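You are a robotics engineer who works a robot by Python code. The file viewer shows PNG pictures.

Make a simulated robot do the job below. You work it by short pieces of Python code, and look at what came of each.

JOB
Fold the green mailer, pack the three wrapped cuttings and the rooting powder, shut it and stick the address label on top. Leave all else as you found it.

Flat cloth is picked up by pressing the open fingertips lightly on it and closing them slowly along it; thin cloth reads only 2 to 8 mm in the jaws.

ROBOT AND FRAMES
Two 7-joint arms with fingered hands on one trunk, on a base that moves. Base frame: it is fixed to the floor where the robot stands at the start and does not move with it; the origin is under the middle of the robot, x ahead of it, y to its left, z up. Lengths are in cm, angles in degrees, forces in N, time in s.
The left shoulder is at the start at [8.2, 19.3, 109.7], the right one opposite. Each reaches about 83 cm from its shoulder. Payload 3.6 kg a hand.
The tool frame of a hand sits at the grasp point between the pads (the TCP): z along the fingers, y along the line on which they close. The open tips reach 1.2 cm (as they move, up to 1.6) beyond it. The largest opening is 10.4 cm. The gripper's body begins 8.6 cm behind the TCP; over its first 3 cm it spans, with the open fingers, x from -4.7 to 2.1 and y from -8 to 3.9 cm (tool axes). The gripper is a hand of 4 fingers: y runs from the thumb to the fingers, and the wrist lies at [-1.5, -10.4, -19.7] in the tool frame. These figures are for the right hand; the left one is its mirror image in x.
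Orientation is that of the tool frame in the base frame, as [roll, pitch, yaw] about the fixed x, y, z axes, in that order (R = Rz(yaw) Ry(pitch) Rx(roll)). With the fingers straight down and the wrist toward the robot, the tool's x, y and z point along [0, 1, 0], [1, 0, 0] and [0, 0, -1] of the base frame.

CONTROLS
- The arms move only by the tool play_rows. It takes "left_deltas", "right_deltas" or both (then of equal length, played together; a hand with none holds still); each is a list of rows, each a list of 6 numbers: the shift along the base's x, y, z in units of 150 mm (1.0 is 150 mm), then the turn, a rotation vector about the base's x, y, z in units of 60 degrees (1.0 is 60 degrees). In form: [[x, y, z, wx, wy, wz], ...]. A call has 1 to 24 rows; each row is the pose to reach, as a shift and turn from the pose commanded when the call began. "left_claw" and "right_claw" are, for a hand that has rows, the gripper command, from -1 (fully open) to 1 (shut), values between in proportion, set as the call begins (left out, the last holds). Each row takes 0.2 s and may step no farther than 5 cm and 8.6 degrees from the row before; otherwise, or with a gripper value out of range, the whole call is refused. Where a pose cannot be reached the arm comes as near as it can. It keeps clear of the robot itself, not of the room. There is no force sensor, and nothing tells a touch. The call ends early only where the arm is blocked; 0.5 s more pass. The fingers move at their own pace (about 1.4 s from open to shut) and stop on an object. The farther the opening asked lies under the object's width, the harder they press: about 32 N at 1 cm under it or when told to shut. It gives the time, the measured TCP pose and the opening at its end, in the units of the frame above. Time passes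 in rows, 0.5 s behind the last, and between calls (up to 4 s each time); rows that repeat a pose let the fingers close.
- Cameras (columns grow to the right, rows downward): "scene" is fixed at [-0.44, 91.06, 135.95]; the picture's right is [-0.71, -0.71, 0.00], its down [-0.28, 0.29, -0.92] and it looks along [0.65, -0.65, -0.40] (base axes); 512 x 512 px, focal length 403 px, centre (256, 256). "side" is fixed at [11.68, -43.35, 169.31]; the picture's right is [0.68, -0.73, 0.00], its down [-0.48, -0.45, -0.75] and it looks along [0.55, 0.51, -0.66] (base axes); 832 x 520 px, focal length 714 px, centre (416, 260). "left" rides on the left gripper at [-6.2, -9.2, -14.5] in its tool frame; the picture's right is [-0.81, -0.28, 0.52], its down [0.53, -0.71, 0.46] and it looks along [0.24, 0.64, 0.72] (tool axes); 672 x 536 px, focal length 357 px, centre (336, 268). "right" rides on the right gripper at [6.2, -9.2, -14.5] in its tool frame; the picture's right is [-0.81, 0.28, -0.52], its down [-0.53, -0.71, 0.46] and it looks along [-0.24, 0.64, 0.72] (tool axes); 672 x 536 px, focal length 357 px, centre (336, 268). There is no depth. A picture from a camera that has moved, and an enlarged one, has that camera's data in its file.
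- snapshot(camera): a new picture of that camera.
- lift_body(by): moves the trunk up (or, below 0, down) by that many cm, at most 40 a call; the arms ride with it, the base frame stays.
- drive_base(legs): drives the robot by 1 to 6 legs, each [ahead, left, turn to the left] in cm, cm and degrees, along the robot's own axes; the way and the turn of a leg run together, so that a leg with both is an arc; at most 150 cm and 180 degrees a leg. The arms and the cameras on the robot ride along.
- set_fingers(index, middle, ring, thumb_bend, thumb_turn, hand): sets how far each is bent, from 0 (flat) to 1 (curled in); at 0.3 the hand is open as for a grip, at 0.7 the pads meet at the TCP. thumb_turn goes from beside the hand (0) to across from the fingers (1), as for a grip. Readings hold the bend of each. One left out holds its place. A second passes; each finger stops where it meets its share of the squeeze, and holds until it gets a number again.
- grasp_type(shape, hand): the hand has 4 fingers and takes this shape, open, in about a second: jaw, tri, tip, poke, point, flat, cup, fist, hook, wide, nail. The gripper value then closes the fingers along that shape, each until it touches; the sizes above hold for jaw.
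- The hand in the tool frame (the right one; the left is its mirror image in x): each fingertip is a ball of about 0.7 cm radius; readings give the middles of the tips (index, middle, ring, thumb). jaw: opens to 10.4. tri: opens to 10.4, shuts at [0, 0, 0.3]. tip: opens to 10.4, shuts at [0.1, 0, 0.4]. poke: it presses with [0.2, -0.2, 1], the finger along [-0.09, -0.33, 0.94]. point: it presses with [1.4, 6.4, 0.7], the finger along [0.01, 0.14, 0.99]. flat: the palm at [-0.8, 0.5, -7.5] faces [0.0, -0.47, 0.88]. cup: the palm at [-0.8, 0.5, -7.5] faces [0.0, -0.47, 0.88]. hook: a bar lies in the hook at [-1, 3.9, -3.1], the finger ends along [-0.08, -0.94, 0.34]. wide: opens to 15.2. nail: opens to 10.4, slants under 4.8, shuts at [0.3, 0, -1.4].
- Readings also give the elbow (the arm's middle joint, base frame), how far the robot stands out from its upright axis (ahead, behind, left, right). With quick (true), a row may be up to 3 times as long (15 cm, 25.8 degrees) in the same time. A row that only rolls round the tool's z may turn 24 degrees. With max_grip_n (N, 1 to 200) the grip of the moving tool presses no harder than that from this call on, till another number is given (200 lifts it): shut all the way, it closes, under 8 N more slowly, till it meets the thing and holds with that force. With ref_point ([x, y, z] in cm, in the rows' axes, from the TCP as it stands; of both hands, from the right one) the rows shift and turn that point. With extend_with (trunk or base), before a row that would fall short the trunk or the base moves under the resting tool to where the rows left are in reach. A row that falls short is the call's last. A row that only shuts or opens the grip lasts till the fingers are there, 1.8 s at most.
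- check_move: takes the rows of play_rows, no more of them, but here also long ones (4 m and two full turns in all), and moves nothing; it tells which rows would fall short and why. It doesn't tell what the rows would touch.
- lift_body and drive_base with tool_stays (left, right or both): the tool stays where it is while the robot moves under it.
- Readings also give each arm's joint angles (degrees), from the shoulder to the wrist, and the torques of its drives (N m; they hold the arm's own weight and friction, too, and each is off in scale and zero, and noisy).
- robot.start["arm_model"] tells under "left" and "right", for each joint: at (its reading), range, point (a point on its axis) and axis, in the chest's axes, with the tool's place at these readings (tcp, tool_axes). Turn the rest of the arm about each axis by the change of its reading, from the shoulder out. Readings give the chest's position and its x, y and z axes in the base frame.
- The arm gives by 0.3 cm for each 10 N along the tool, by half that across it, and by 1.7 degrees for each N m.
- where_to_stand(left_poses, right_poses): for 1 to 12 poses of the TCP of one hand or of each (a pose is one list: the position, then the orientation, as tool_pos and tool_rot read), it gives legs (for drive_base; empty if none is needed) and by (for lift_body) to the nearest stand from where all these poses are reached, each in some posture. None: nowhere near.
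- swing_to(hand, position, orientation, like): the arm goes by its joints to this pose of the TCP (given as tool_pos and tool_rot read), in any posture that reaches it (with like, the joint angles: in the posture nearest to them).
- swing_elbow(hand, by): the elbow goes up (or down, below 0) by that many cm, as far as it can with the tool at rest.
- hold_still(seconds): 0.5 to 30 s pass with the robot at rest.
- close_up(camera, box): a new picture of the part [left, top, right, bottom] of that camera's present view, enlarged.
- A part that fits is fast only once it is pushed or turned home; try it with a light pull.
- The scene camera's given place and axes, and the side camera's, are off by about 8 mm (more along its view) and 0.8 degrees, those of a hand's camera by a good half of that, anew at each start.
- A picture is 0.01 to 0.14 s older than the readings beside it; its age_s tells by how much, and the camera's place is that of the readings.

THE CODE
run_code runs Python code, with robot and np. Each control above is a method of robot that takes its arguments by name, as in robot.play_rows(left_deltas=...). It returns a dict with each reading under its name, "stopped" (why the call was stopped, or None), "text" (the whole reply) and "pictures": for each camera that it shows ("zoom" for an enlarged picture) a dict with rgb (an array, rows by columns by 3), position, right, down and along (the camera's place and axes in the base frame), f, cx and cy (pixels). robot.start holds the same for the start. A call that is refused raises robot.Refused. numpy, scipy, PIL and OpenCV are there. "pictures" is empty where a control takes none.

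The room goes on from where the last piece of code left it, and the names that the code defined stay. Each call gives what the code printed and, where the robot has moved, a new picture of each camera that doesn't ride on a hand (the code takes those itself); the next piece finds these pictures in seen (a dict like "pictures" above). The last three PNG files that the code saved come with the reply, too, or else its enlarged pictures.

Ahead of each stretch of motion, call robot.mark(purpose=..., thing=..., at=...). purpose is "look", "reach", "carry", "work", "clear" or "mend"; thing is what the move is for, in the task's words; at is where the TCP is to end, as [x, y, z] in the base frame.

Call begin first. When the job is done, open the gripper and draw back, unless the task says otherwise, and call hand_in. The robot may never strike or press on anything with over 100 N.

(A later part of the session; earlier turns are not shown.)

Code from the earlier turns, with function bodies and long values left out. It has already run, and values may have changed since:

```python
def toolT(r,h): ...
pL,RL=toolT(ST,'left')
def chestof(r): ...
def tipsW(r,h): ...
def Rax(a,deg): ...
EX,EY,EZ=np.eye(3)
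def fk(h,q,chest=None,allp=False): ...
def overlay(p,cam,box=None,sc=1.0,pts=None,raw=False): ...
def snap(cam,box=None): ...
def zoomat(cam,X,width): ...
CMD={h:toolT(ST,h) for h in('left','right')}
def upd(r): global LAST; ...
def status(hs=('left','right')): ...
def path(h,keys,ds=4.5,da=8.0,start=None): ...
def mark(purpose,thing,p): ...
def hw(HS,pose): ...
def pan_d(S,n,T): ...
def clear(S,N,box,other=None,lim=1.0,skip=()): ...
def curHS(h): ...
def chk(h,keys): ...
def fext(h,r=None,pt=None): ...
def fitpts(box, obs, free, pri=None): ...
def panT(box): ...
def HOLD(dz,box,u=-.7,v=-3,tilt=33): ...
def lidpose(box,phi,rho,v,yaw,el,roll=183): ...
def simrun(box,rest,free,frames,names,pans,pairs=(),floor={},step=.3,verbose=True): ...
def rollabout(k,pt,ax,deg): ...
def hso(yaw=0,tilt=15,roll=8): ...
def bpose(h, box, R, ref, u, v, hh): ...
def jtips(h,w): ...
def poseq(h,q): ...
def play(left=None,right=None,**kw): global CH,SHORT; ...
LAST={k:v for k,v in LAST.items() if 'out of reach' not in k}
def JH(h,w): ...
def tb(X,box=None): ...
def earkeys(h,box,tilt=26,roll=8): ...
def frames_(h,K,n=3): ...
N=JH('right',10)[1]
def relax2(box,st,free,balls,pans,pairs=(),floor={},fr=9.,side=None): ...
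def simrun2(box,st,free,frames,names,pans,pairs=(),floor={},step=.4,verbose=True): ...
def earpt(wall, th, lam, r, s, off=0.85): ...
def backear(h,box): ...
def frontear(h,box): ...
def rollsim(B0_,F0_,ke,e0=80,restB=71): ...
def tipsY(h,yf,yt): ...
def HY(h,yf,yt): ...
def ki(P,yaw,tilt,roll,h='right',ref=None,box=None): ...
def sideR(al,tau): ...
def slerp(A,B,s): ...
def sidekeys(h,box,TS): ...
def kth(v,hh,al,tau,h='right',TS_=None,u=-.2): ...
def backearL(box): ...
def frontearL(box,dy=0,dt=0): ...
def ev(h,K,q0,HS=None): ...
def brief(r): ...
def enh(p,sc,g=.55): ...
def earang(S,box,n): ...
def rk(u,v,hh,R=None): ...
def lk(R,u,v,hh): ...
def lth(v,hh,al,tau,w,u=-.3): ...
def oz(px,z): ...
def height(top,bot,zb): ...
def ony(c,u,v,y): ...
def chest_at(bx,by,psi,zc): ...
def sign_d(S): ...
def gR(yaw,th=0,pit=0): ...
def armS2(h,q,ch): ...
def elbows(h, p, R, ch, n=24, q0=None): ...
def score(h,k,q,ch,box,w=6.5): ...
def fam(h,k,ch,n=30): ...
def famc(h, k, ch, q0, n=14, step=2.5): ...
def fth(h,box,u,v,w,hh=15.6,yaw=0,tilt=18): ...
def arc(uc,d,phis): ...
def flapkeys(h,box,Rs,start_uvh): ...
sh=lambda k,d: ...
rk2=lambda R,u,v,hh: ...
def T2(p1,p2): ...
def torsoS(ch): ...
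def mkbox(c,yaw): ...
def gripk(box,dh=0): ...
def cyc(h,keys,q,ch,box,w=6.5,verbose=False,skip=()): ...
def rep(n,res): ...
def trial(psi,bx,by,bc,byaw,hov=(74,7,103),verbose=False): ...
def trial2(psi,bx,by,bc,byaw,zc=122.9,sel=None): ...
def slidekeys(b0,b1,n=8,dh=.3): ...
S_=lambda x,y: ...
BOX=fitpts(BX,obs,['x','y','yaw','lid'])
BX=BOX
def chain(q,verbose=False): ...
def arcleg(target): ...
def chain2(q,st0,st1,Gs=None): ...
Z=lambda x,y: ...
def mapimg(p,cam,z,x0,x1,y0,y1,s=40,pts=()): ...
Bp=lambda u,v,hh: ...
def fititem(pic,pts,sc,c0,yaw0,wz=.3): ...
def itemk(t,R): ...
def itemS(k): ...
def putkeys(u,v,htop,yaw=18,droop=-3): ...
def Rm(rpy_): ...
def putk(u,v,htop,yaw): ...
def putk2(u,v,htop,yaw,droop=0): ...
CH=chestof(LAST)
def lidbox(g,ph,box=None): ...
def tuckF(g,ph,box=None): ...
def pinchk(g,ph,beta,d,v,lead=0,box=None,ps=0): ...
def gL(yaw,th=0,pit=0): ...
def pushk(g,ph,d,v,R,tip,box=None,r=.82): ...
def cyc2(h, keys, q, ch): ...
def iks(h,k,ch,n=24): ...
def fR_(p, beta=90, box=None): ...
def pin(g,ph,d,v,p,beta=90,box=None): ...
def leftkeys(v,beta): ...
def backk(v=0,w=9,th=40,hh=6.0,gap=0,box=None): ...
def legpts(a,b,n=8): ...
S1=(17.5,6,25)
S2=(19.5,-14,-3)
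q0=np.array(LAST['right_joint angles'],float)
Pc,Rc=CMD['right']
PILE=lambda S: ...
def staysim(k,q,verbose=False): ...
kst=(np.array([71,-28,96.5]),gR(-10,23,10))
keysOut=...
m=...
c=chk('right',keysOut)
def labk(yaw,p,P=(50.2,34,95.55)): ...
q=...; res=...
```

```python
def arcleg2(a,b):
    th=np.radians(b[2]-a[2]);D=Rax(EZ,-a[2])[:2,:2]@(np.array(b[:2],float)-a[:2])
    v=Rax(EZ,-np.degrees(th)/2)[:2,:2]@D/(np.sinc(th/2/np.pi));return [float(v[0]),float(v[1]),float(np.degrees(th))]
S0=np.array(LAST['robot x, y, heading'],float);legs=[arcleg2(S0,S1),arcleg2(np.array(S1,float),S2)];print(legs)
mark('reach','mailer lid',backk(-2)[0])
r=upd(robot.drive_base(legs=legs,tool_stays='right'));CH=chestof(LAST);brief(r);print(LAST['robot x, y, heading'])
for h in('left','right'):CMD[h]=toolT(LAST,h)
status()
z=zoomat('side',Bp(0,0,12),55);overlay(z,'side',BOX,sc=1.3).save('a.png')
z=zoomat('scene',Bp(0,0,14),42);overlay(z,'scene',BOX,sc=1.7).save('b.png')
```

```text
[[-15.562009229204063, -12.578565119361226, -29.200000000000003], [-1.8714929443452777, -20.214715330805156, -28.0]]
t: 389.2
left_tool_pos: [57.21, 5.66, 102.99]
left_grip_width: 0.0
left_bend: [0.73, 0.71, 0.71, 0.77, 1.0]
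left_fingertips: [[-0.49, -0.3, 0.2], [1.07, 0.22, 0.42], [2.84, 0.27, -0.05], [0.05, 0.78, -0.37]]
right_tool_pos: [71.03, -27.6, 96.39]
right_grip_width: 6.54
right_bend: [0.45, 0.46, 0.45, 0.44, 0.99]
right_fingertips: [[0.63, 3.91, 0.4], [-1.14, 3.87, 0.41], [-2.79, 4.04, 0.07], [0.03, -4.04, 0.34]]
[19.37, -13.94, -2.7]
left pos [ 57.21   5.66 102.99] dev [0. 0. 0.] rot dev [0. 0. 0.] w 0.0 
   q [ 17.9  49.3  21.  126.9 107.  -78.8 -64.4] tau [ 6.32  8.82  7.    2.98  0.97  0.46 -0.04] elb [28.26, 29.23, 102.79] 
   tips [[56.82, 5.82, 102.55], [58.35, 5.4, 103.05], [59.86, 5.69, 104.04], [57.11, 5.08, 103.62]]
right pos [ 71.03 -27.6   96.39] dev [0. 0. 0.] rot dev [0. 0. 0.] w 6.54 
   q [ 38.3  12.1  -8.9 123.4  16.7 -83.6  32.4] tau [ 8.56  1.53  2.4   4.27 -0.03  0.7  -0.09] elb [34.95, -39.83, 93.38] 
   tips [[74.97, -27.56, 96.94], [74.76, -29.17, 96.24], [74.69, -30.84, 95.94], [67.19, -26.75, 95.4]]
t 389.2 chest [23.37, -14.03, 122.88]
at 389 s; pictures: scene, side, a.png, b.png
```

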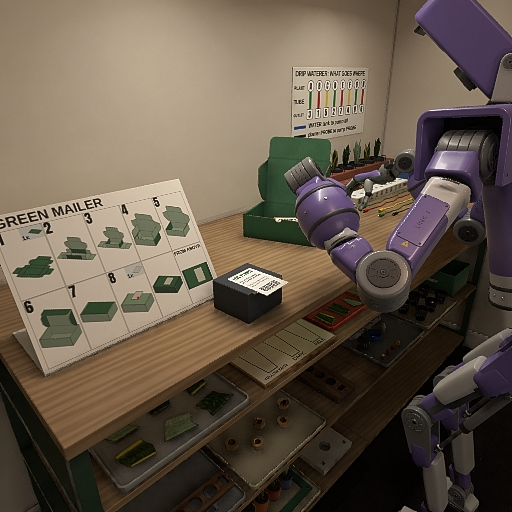

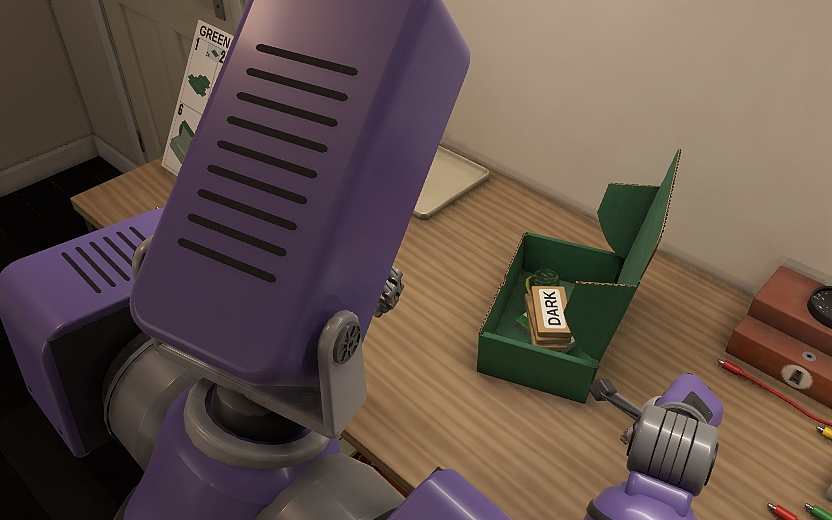

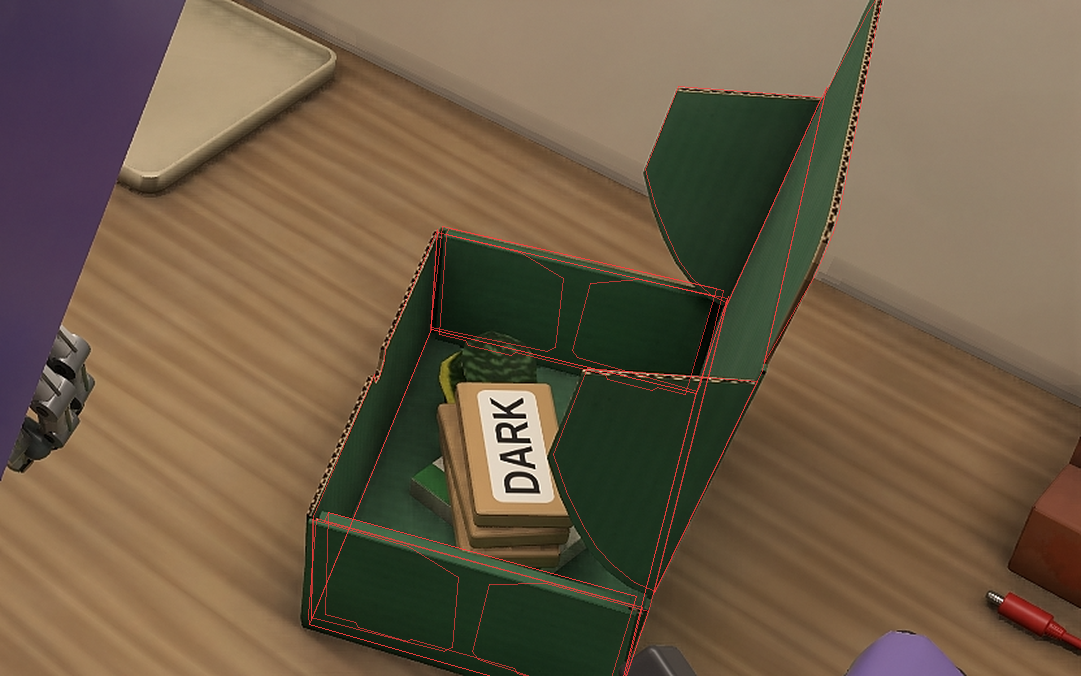

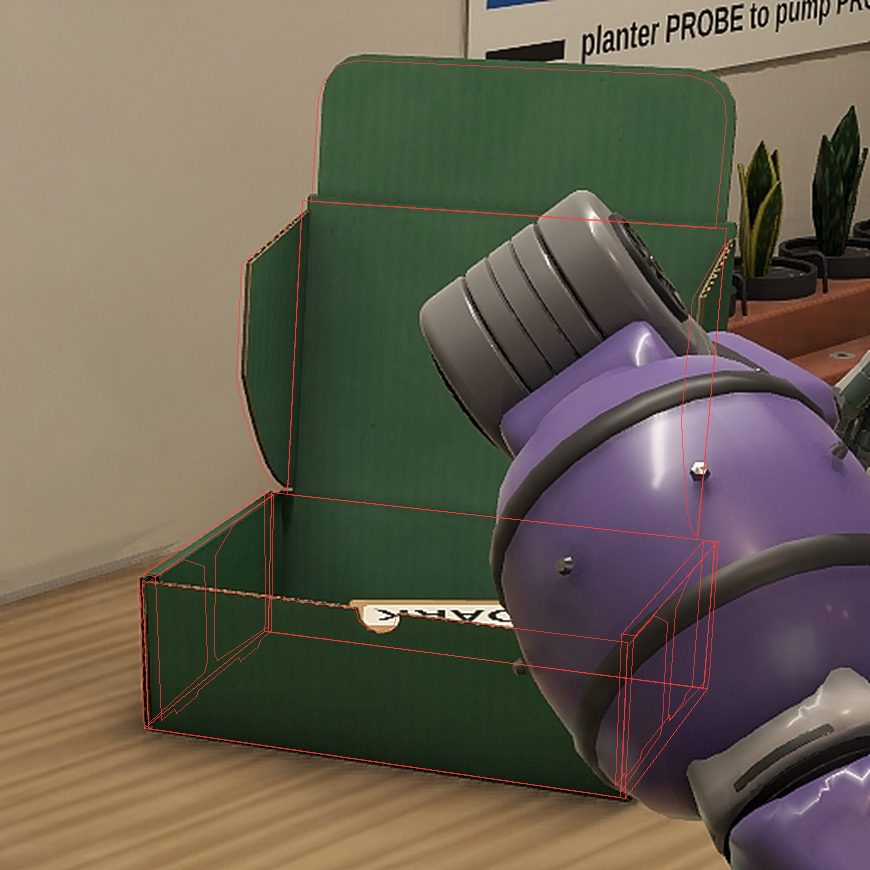

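```python
VP=-2.0
qL=np.array(LAST['left_joint angles'],float);qR=np.array(LAST['right_joint angles'],float)
K=leftkeys(VP,90);k0=K[0];kup=(k0[0]-k0[1][:,2]*2+[0,0,2],k0[1]);RcL=CMD['left'][1]
appr=[(np.array([68,0,114.5]),slerp(RcL,k0[1],.5),3,BOX),(Bp(3,VP-1,33),slerp(RcL,k0[1],.9),5,BOX),(*kup,5,BOX)]
q=qL
for k in appr+K:
    res=cyc2('left',[k],q,CH);q=rep(str(k[0].round(0)),res);print('          elb',fk('left',q,CH,True)[2][3].round(0),'tuck %.1f'%pan_d(hw(JH('left',k[2]),k),'tuck',panT(k[3]))[0].min())
print(chk('left',[k[:2] for k in appr+K]))
for th in(45,52):
    kb=backk(VP,9,th,6.0,.15);keysB=[(backk(-6,9,th,6.5,4.5)[0],slerp(CMD['right'][1],kb[1],.75)),backk(VP,9,th,6.1,1.2),kb]
    qb=rep('back',cyc('right',keysB,qR,CH,BOX,w=9));print(clear(hw(JH('right',9),kb),N,lidbox(103,50),lim=3),chk('right',keysB))
```

```text
[ 68.   0. 114.] [ 69.  51. -16. 110. 102. -78. -36.]  | m21(j4) e0.0 tot52
          elb [ 44.  28. 110.] tuck 18.4
   [ 81. -10. 121.] [ 99.  27. -34.  75.  89. -80. -30.]  | m35(j6) e0.0 tot38
          elb [ 55.  16. 117.] tuck 5.7
   [ 84. -17. 121.] [105.  15. -38.  59.  84. -75. -31.]  | m37(j6) e0.0 tot16
          elb [ 57.  10. 120.] tuck 3.0
   [ 85. -17. 117.] [100.  15. -38.  61.  83. -72. -33.]  | m38(j2) e0.0 tot5
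          elb [ 57.  10. 117.] tuck 1.4
   [ 82. -10. 116.] [ 87.  28. -29.  78.  91. -69. -35.]  | m44(j6) e0.0 tot17
          elb [ 53.  17. 112.] tuck -0.2
   [ 82. -10. 116.] [ 77.  28. -22.  81.  98. -61. -44.]  | m51(j2) e0.0 tot10
          elb [ 51.  17. 108.] tuck 0.0
   [ 82. -11. 114.] [ 68.  23. -15.  80. 106. -57. -58.]  | m46(j2) e0.0 tot14
          elb [ 49.  15. 104.] tuck 0.0
   [ 82. -12. 111.] [ 61.  13.  -7.  72. 117. -59. -79.]  | m36(j2) e0.0 tot21
          elb [ 48.  11. 100.] tuck -0.1
   [ 79.  -5. 108.] [ 56.  25.  -6.  80. 115. -62. -70.]  | m42(j2) e0.0 tot12
          elb [ 45.  17. 100.] tuck -0.7
   [ 78.  -1. 103.] [ 53.  32.  -7.  81. 113. -66. -69.] lid 2.6 | m49(j6) e0.0 tot7
          elb [ 43.  20. 100.] tuck -0.0
   [ 77.   0. 100.] [ 52.  33.  -9.  79. 111. -67. -71.] lid 1.7 F 2.3 | m48(j6) e0.0 tot2
          elb [ 42.  21. 100.] tuck -0.1
   [77.  1. 97.] [ 51.  33.  -9.  77. 110. -68. -73.] F -0.0 lid 1.2 disp 3.2 | m47(j6) e0.0 tot2
          elb [ 42.  21. 100.] tuck -0.1
every row is in reach
   back [ 74.   1.  -9.  49.  56. -71.  -4.] B -0.0 lid 0.9 fR 3.0 tuck 3.3 | m24(j2) e0.0 tot78
B:-0.05(idxT) lid:0.88(th2) fR:1.84(cam) tuck:2.11(cam) every row is in reach
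   back [ 75.   1.  -6.  43.  62. -71.  -8.] B -0.1 lid 1.0 fR 3.5 | m24(j2) e0.0 tot86
table:2.86(ringT) B:-0.08(thT) lid:0.96(idxs2) every row is in reach
at 389 s; pictures: scene, side
```

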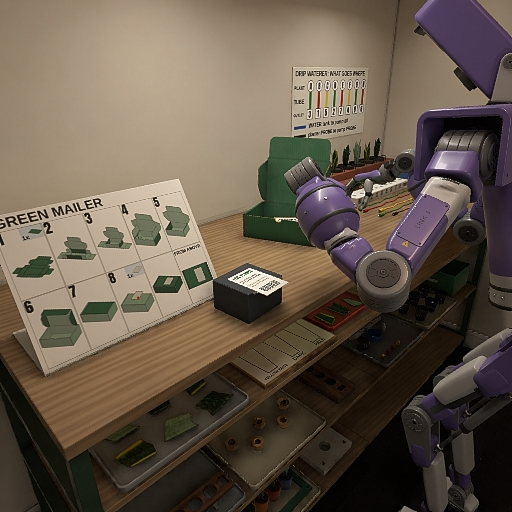

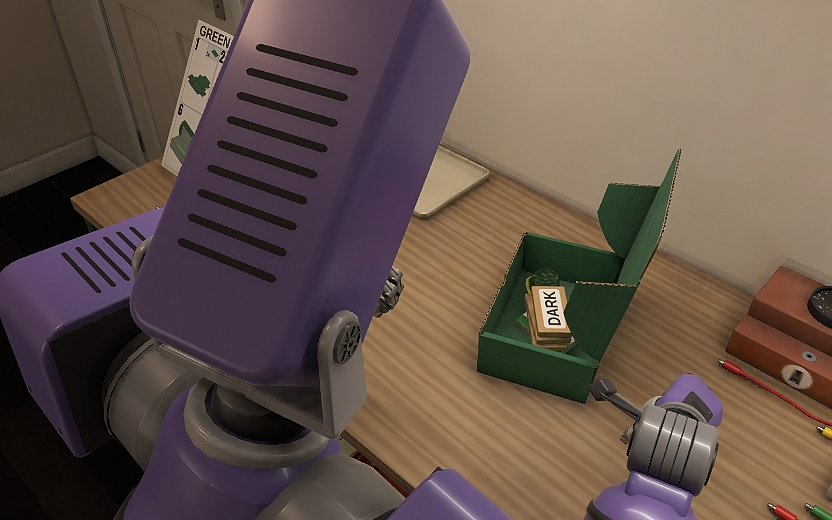

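```python
kb=backk(VP,9,50,6.0,.35);keysB=[(backk(-6,9,50,6.5,4.5)[0],slerp(CMD['right'][1],kb[1],.75)),(*backk(VP,9,50,6.1,1.5),3),(*kb,2)]
rowsL=path('left',[k[:2] for k in appr]+[(*k0[:2],2)],ds=4.2,da=7.5);rowsR=path('right',keysB,ds=2.6,da=5.5)
print(len(rowsL),len(rowsR))
for k in rowsR[::2]:print(clear(hw(JH('right',9),k),N,BOX,lim=2),end=' ; ')
mark('reach','mailer lid and its tuck',k0[0])
r=play(left=rowsL,right=rowsR,left_claw=1-2*5.3/10.4,right_claw=1-2*9/15.2);status()
z=zoomat('side',Bp(5,0,18),50);overlay(z,'side',BOX,sc=1.3,pts=np.vstack([tipsW(LAST,'left'),tipsW(LAST,'right')])).save('a.png')
pl=snap('left');pr=snap('right')
overlay(pl,'left',BOX,sc=1.4,pts=tipsW(LAST,'left')).save('b.png');overlay(pr,'right',BOX,sc=1.4,pts=tipsW(LAST,'right')).save('c.png')
```

```text
13 11
 ;  ;  ;  ; B:1.29(thT) lid:1.87(idxT) ; B:0.14(thT) lid:1.10(idxs2) ; left pos [ 84.54 -17.34 116.79] dev [-0.15 -0.13  0.04] rot dev [-0.13  0.06 -0.35] w 4.95 
   q [ 98.9  14.3 -35.9  61.8  81.1 -73.8 -32.5] tau [21.62  0.39  6.62  4.55  0.63  0.63  0.03] elb [56.66, 9.85, 116.93] 
   tips [[85.15, -20.51, 117.64], [86.78, -20.04, 117.7], [88.21, -19.31, 118.11], [83.39, -14.49, 115.32]]
right pos [ 84.17 -15.77  93.96] dev [ 0.07 -0.1   0.02] rot dev [-0.02  0.06 -0.17] w 9.16 
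   q [ 75.7   4.2 -15.3  44.6  67.9 -67.9  -5.1] tau [16.56  0.41  2.76  4.83  0.8   0.31 -0.17] elb [50.76, -36.15, 105.72] 
   tips [[88.85, -13.42, 94.15], [89.23, -14.46, 92.89], [89.8, -15.61, 91.81], [79.05, -17.33, 93.82]]
t 392.3 chest [23.49, -14.11, 123.05]
at 392 s; pictures: scene, side, a.png, b.png, c.png
```

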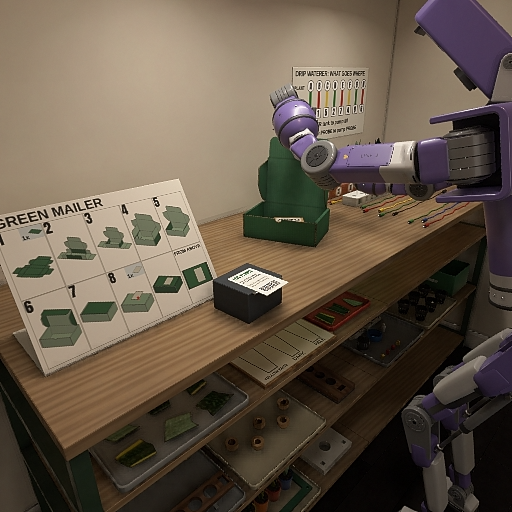

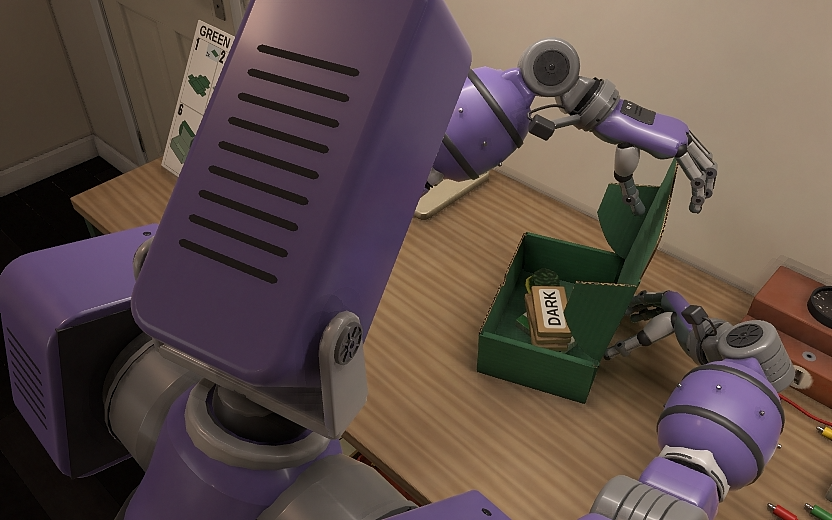

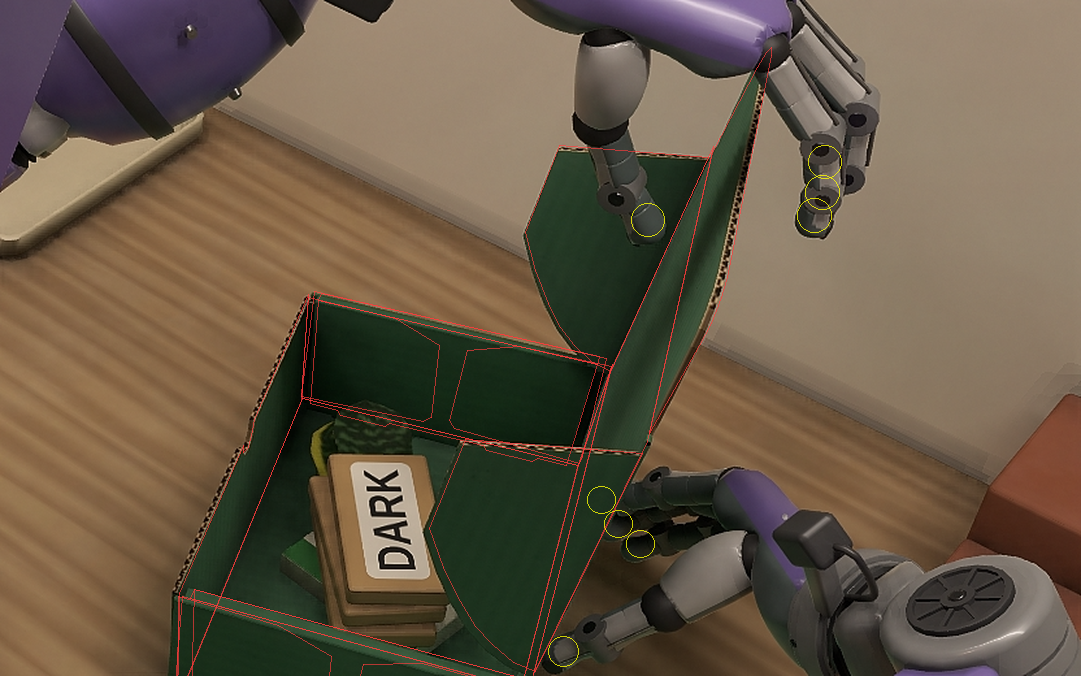

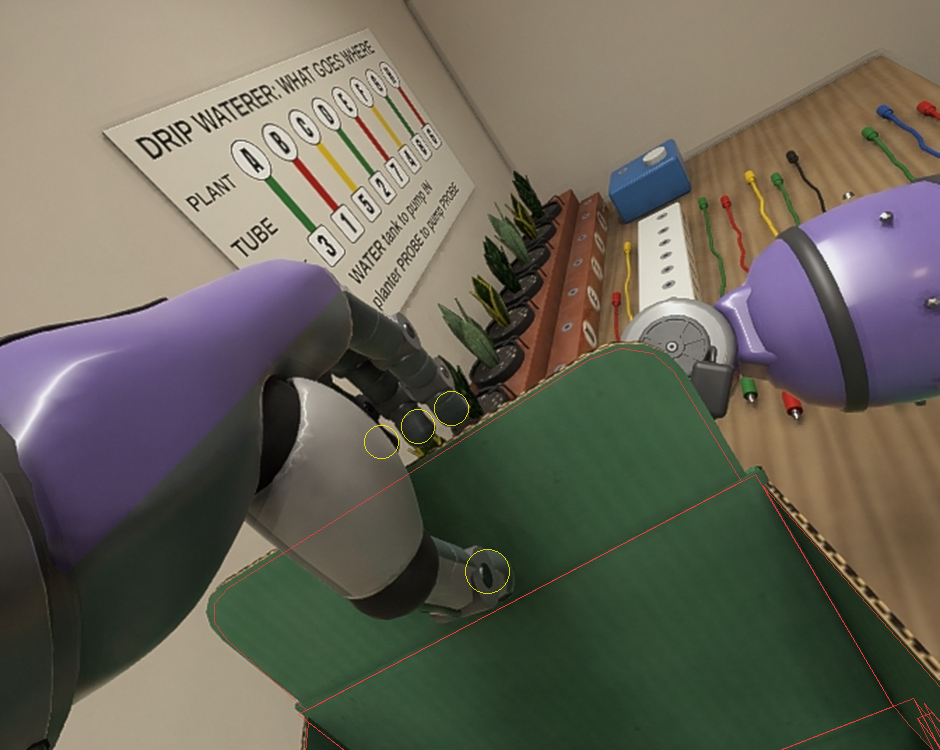

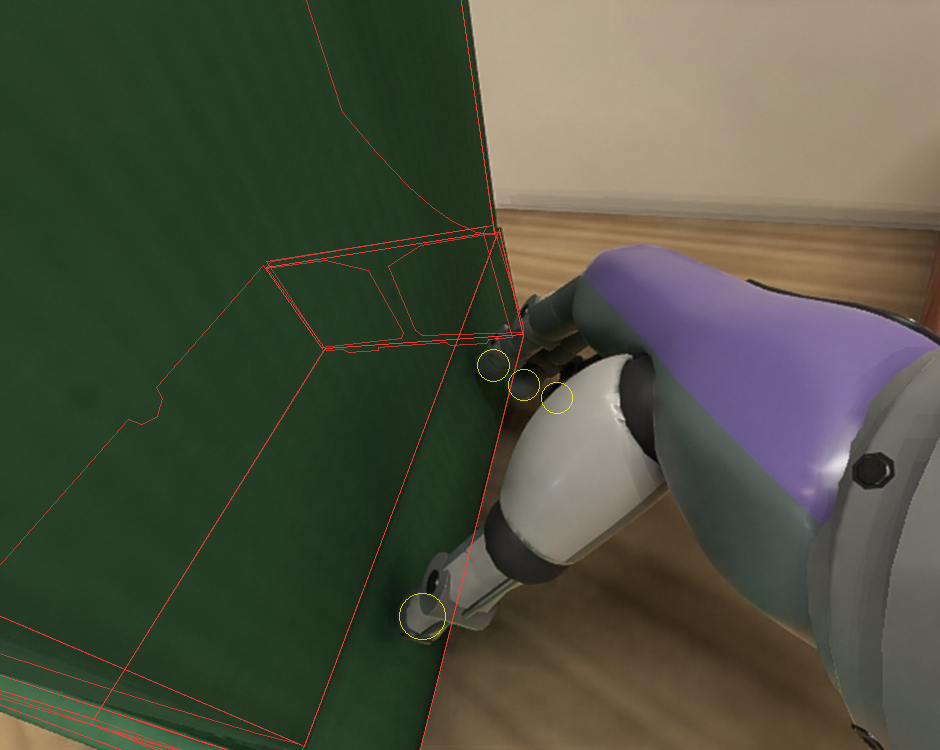

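```python
kp=pin(97,0,5.35,VP,66)
mark('work','mailer tuck: crease it',pin(101,100,5.35,VP,17)[0])
r=play(left=[kp]*4,left_claw=1,max_grip_n=12);status(('left',));print(np.array(LAST['left_fingertips']),fext('left')[0])
def look(w=42,c=None,third='left'):
    global pS,pL
    c=Bp(4,0,17) if c is None else c
    pS=zoomat('side',c,w);overlay(pS,'side',BX,sc=1.4,pts=tipsW(LAST,'left')).save('a.png')
    pL=snap(third);overlay(pL,third,BX,sc=1.4,pts=tipsW(LAST,third)).save('b.png')
BX=lidbox(97,0);look(50,Bp(5,0,19))
```

```text
left pos [ 84.24 -16.64 116.59] dev [-0.19 -0.07 -0.  ] rot dev [-0.09 -0.04 -0.25] w 1.82 
   q [ 96.7  16.  -34.5  64.8  81.9 -72.7 -32.8] tau [22.13 -0.59  6.61  4.2   0.72  0.55 -0.01] elb [56.25, 10.76, 116.1] 
   tips [[84.37, -18.55, 117.02], [85.97, -17.88, 116.93], [87.33, -17.12, 117.22], [83.75, -15.36, 115.61]]
t 393.5 chest [23.49, -14.1, 123.05]
[[-0.59  1.84  0.35]
 [ 1.15  1.78  0.42]
 [ 2.69  1.71  0.07]
 [ 0.02 -1.65  0.34]] [ 1.28 -1.07 -0.82]
at 394 s; pictures: scene, side, a.png, b.png
```

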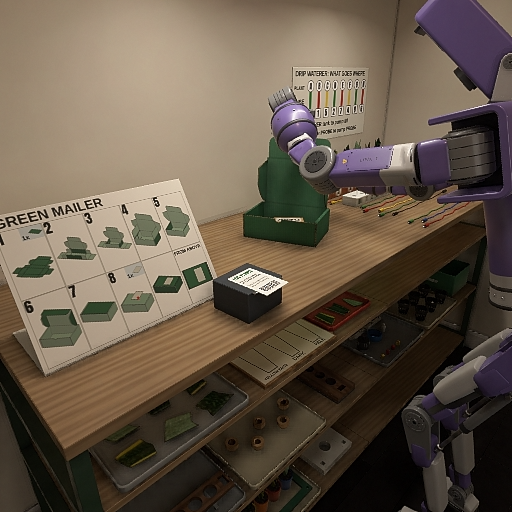

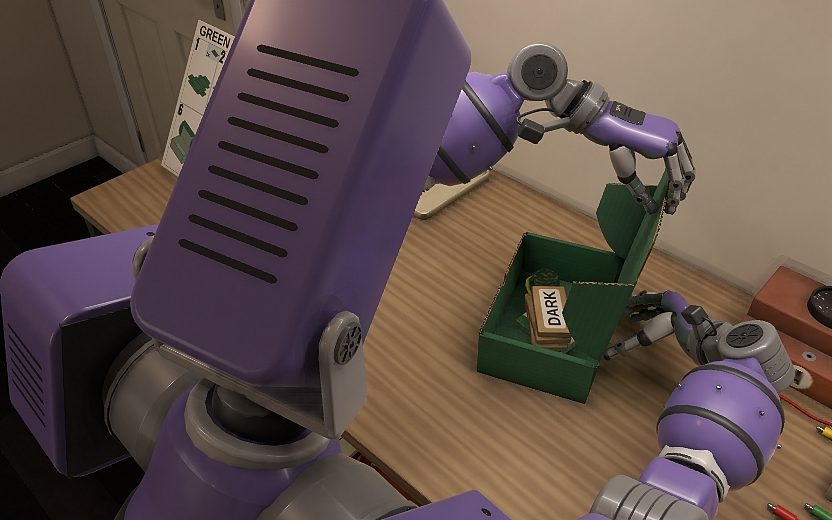

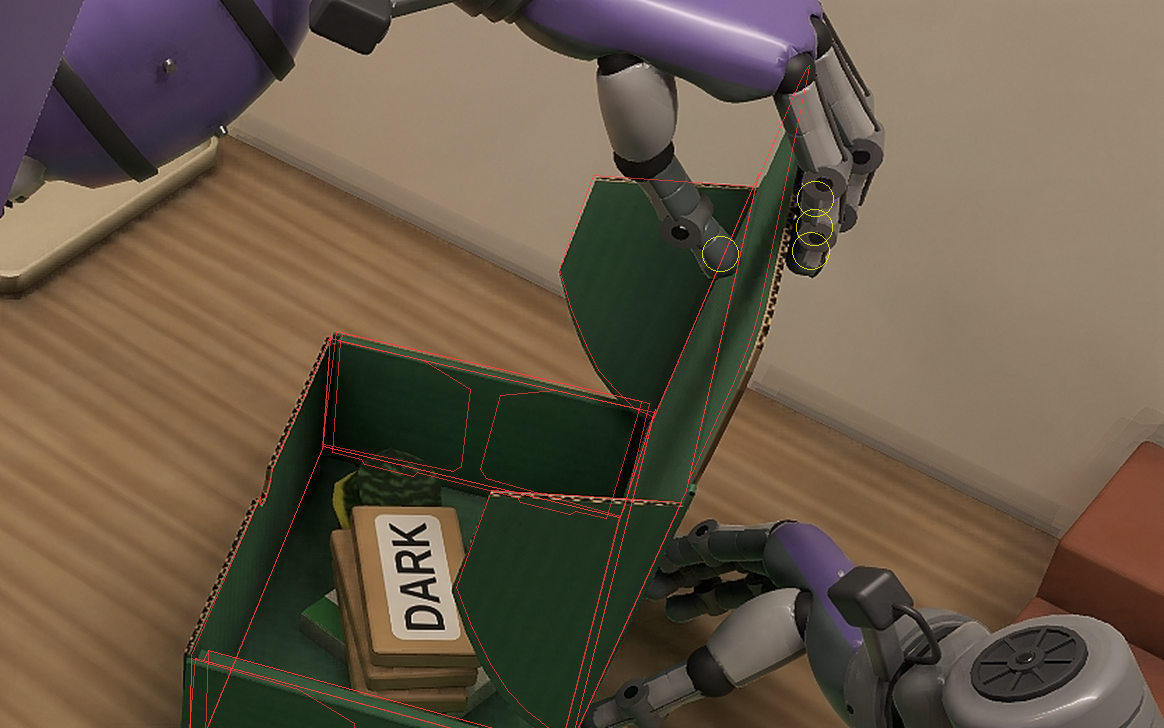

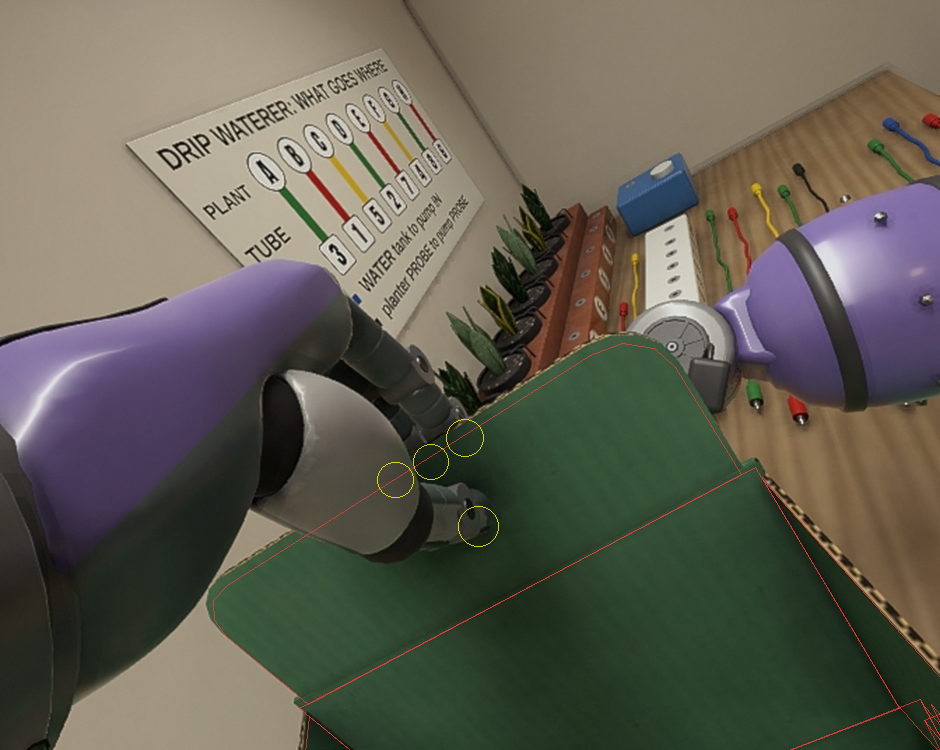

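```python
DP=5.35
seq=[(97,0,66),(97,0,66),(97.5,8,63),(98,17,59),(98.5,26,55),(99,35,51)]
rows=[pin(g,ph,DP,VP,p) for g,ph,p in seq]
r=play(left=rows);status(('left',));print(np.array(LAST['left_fingertips']),fext('left')[0])
BX=lidbox(99,35);look(50,Bp(5,0,19))
```

```text
left pos [ 83.27 -14.08 116.52] dev [-0.21  0.13  0.55] rot dev [-0.33 -0.24 -0.25] w 0.0 
   q [ 84.1  20.8 -24.9  75.5  88.9 -64.8 -38.9] tau [15.4   1.42  2.73  2.83 -0.14 -0.18 -0.12] elb [53.82, 13.91, 110.07] 
   tips [[82.94, -15.12, 116.76], [84.51, -14.41, 116.7], [86.18, -13.83, 117.18], [83.22, -13.8, 115.89]]
t 395.6 chest [23.25, -14.03, 122.94]
[[-0.69  0.81  0.35]
 [ 1.03  0.7   0.35]
 [ 2.8   1.07  0.03]
 [ 0.06 -0.62  0.31]] [-0.87  0.64  7.88]
at 396 s; pictures: scene, side, a.png, b.png
```

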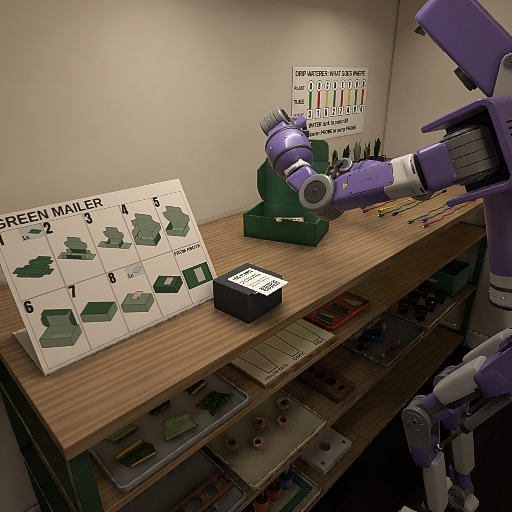

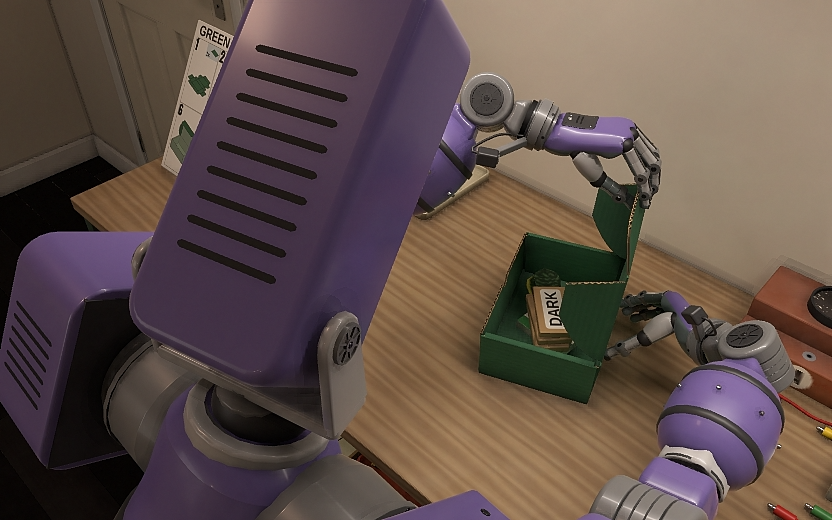

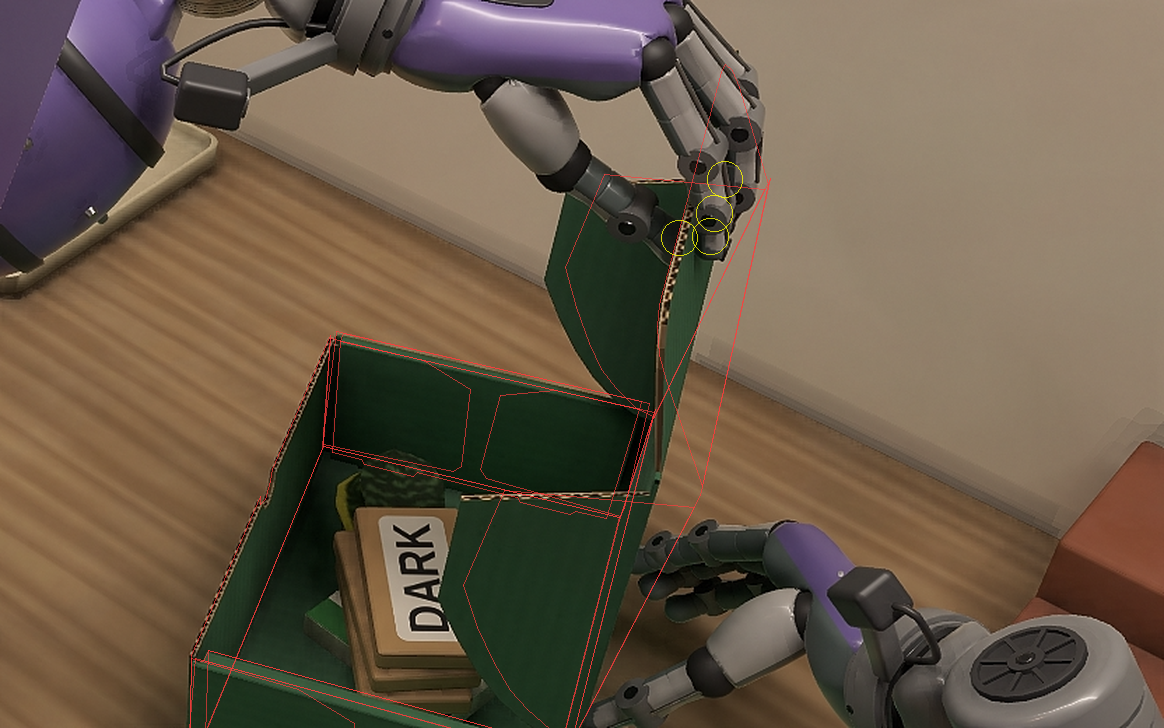

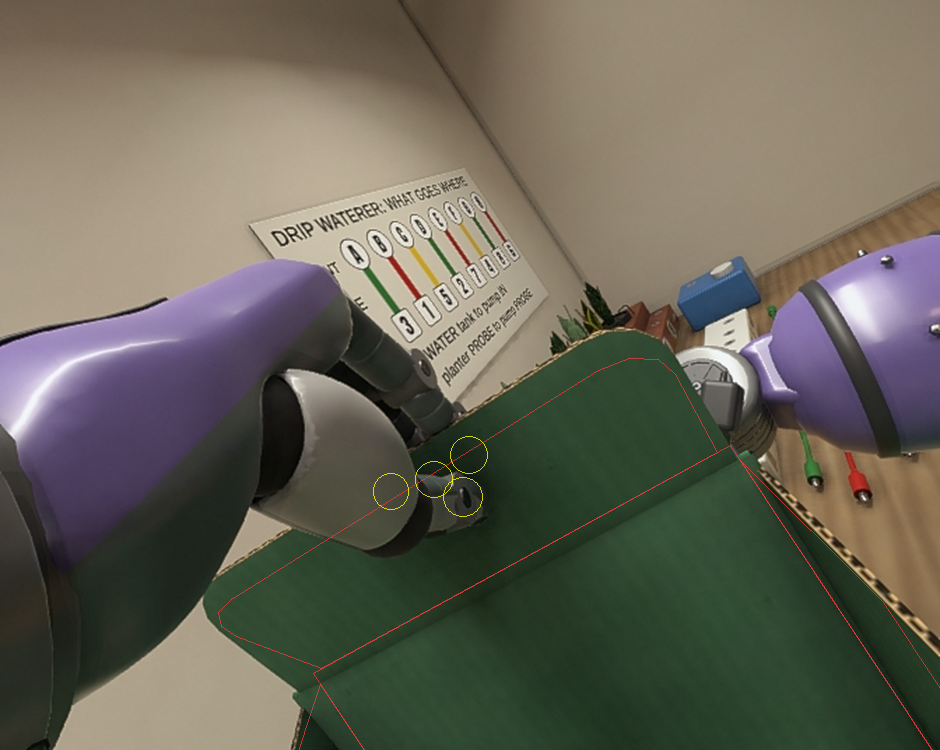

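```python
sc=1.4
obs=[(pS,'side','fR',(27.88,-17.85),np.array([462,497])/sc),(pS,'side','lid',(30.84,-11.11),np.array([657,488])/sc),(pS,'side','fL',(27.88,17.85),np.array([566,182])/sc),
     (pS,'side','tuck',(37.91,-8.53),np.array([664,318])/sc),(pL,'left','lid',(30.84,-11.11),np.array([752,458])/sc),(pL,'left','lid',(30.84,11.11),np.array([294,697])/sc),
     (pS,'side','F',(-15.6,12.03),np.array([333,338])/sc),(pS,'side','F',(-15.6,-12.03),np.array([193,655])/sc)]
b=fitpts(BX,obs[:2]+obs[3:],['x','y','yaw','lid','tuck','B'])
print('gamma',180-b['a']['B']-b['a']['lid'])
overlay(pS,'side',b,sc=1.4,pts=tipsW(LAST,'left')).save('a.png');overlay(pL,'left',b,sc=1.4,pts=tipsW(LAST,'left')).save('b.png')
R,t=panT(b)['tuck'];print(((tipsW(LAST,'left')-t)@R-[30.84,0,0]).round(2))
```

```text
{'x': np.float64(82.07), 'y': np.float64(-6.19), 'yaw': np.float64(-67.96), 'lid': np.float64(-12.01), 'tuck': np.float64(17.8), 'B': np.float64(95.35)} res [ 0.05 -0.28 -0.01  0.03  0.05 -0.79  0.1  -0.02  0.43  0.06 -0.04  0.07  0.    0.27]
gamma 96.66128567798553
[[ 5.76 -2.54 -0.82]
 [ 5.71 -0.82 -0.73]
 [ 6.17  0.95 -0.91]
 [ 5.12 -1.79  0.46]]
at 396 s; pictures: a.png, b.png
```

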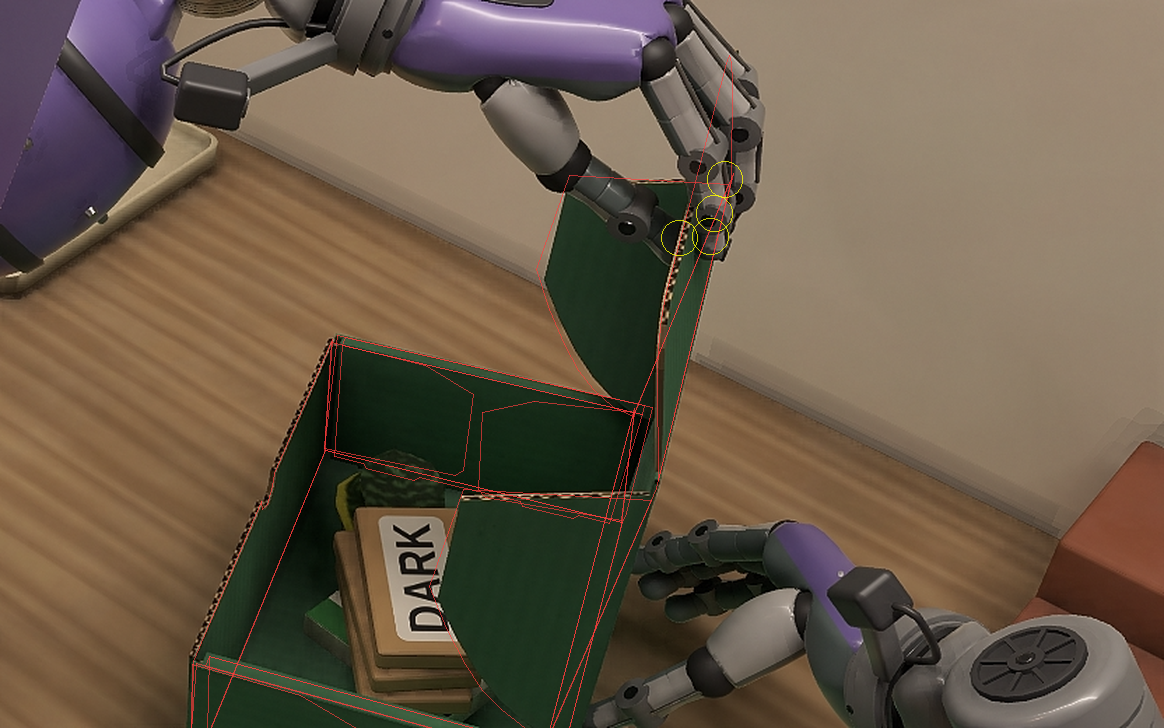

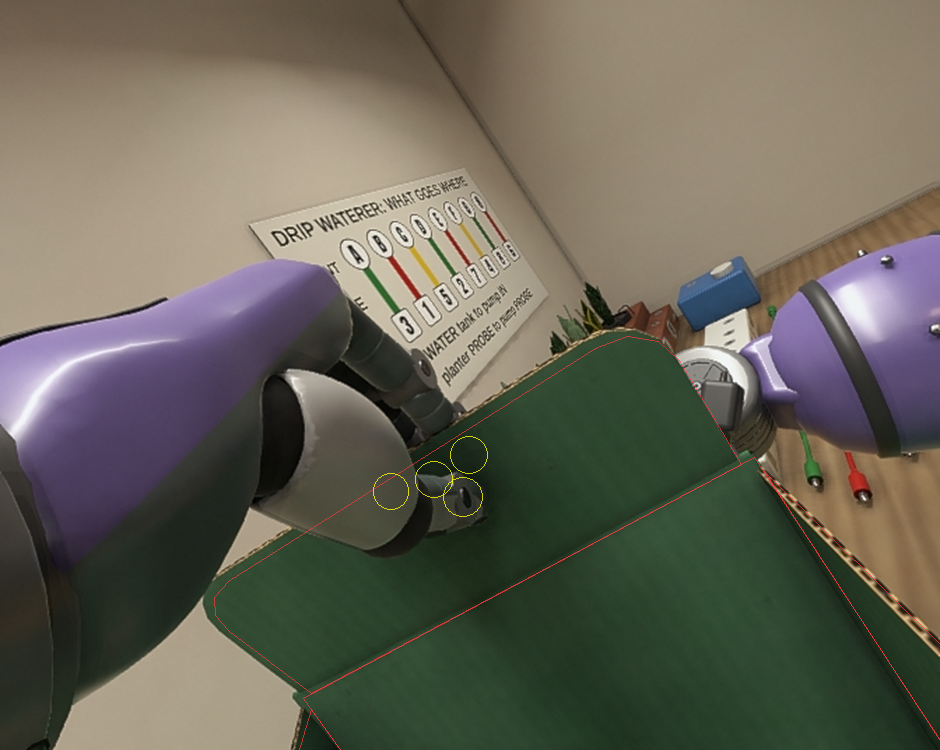

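```python
seq=[(98,43,46),(98,51,41),(98.5,59,36),(99,67,31),(99.5,75,27)]
rows=[pin(g,ph,DP,VP,p) for g,ph,p in seq]
r=play(left=rows);status(('left',));print(np.array(LAST['left_fingertips']),fext('left')[0])
BX=lidbox(99.5,75);look(50,Bp(3,0,17))
pR=snap('right');overlay(pR,'right',BX,sc=1.2,pts=tipsW(LAST,'right')).save('c.png')
```

```text
left pos [ 82.29 -11.77 113.76] dev [-0.26  0.13  0.52] rot dev [-0.02 -0.22  0.15] w 0.0 
   q [ 65.6  16.4  -9.2  78.4 105.1 -58.1 -62.7] tau [13.64  1.95  1.41  3.11 -0.7  -0.03 -0.09] elb [49.01, 12.7, 101.83] 
   tips [[82.12, -12.62, 114.36], [83.69, -12.03, 114.29], [85.0, -11.11, 114.59], [82.28, -11.68, 113.22]]
t 397.0 chest [23.25, -14.04, 122.92]
[[-0.48  0.86  0.37]
 [ 1.2   0.82  0.45]
 [ 2.76  0.92 -0.01]
 [ 0.02 -0.52  0.17]] [-2.74  1.76  8.91]
at 397 s; pictures: scene, side, a.png, b.png, c.png
```

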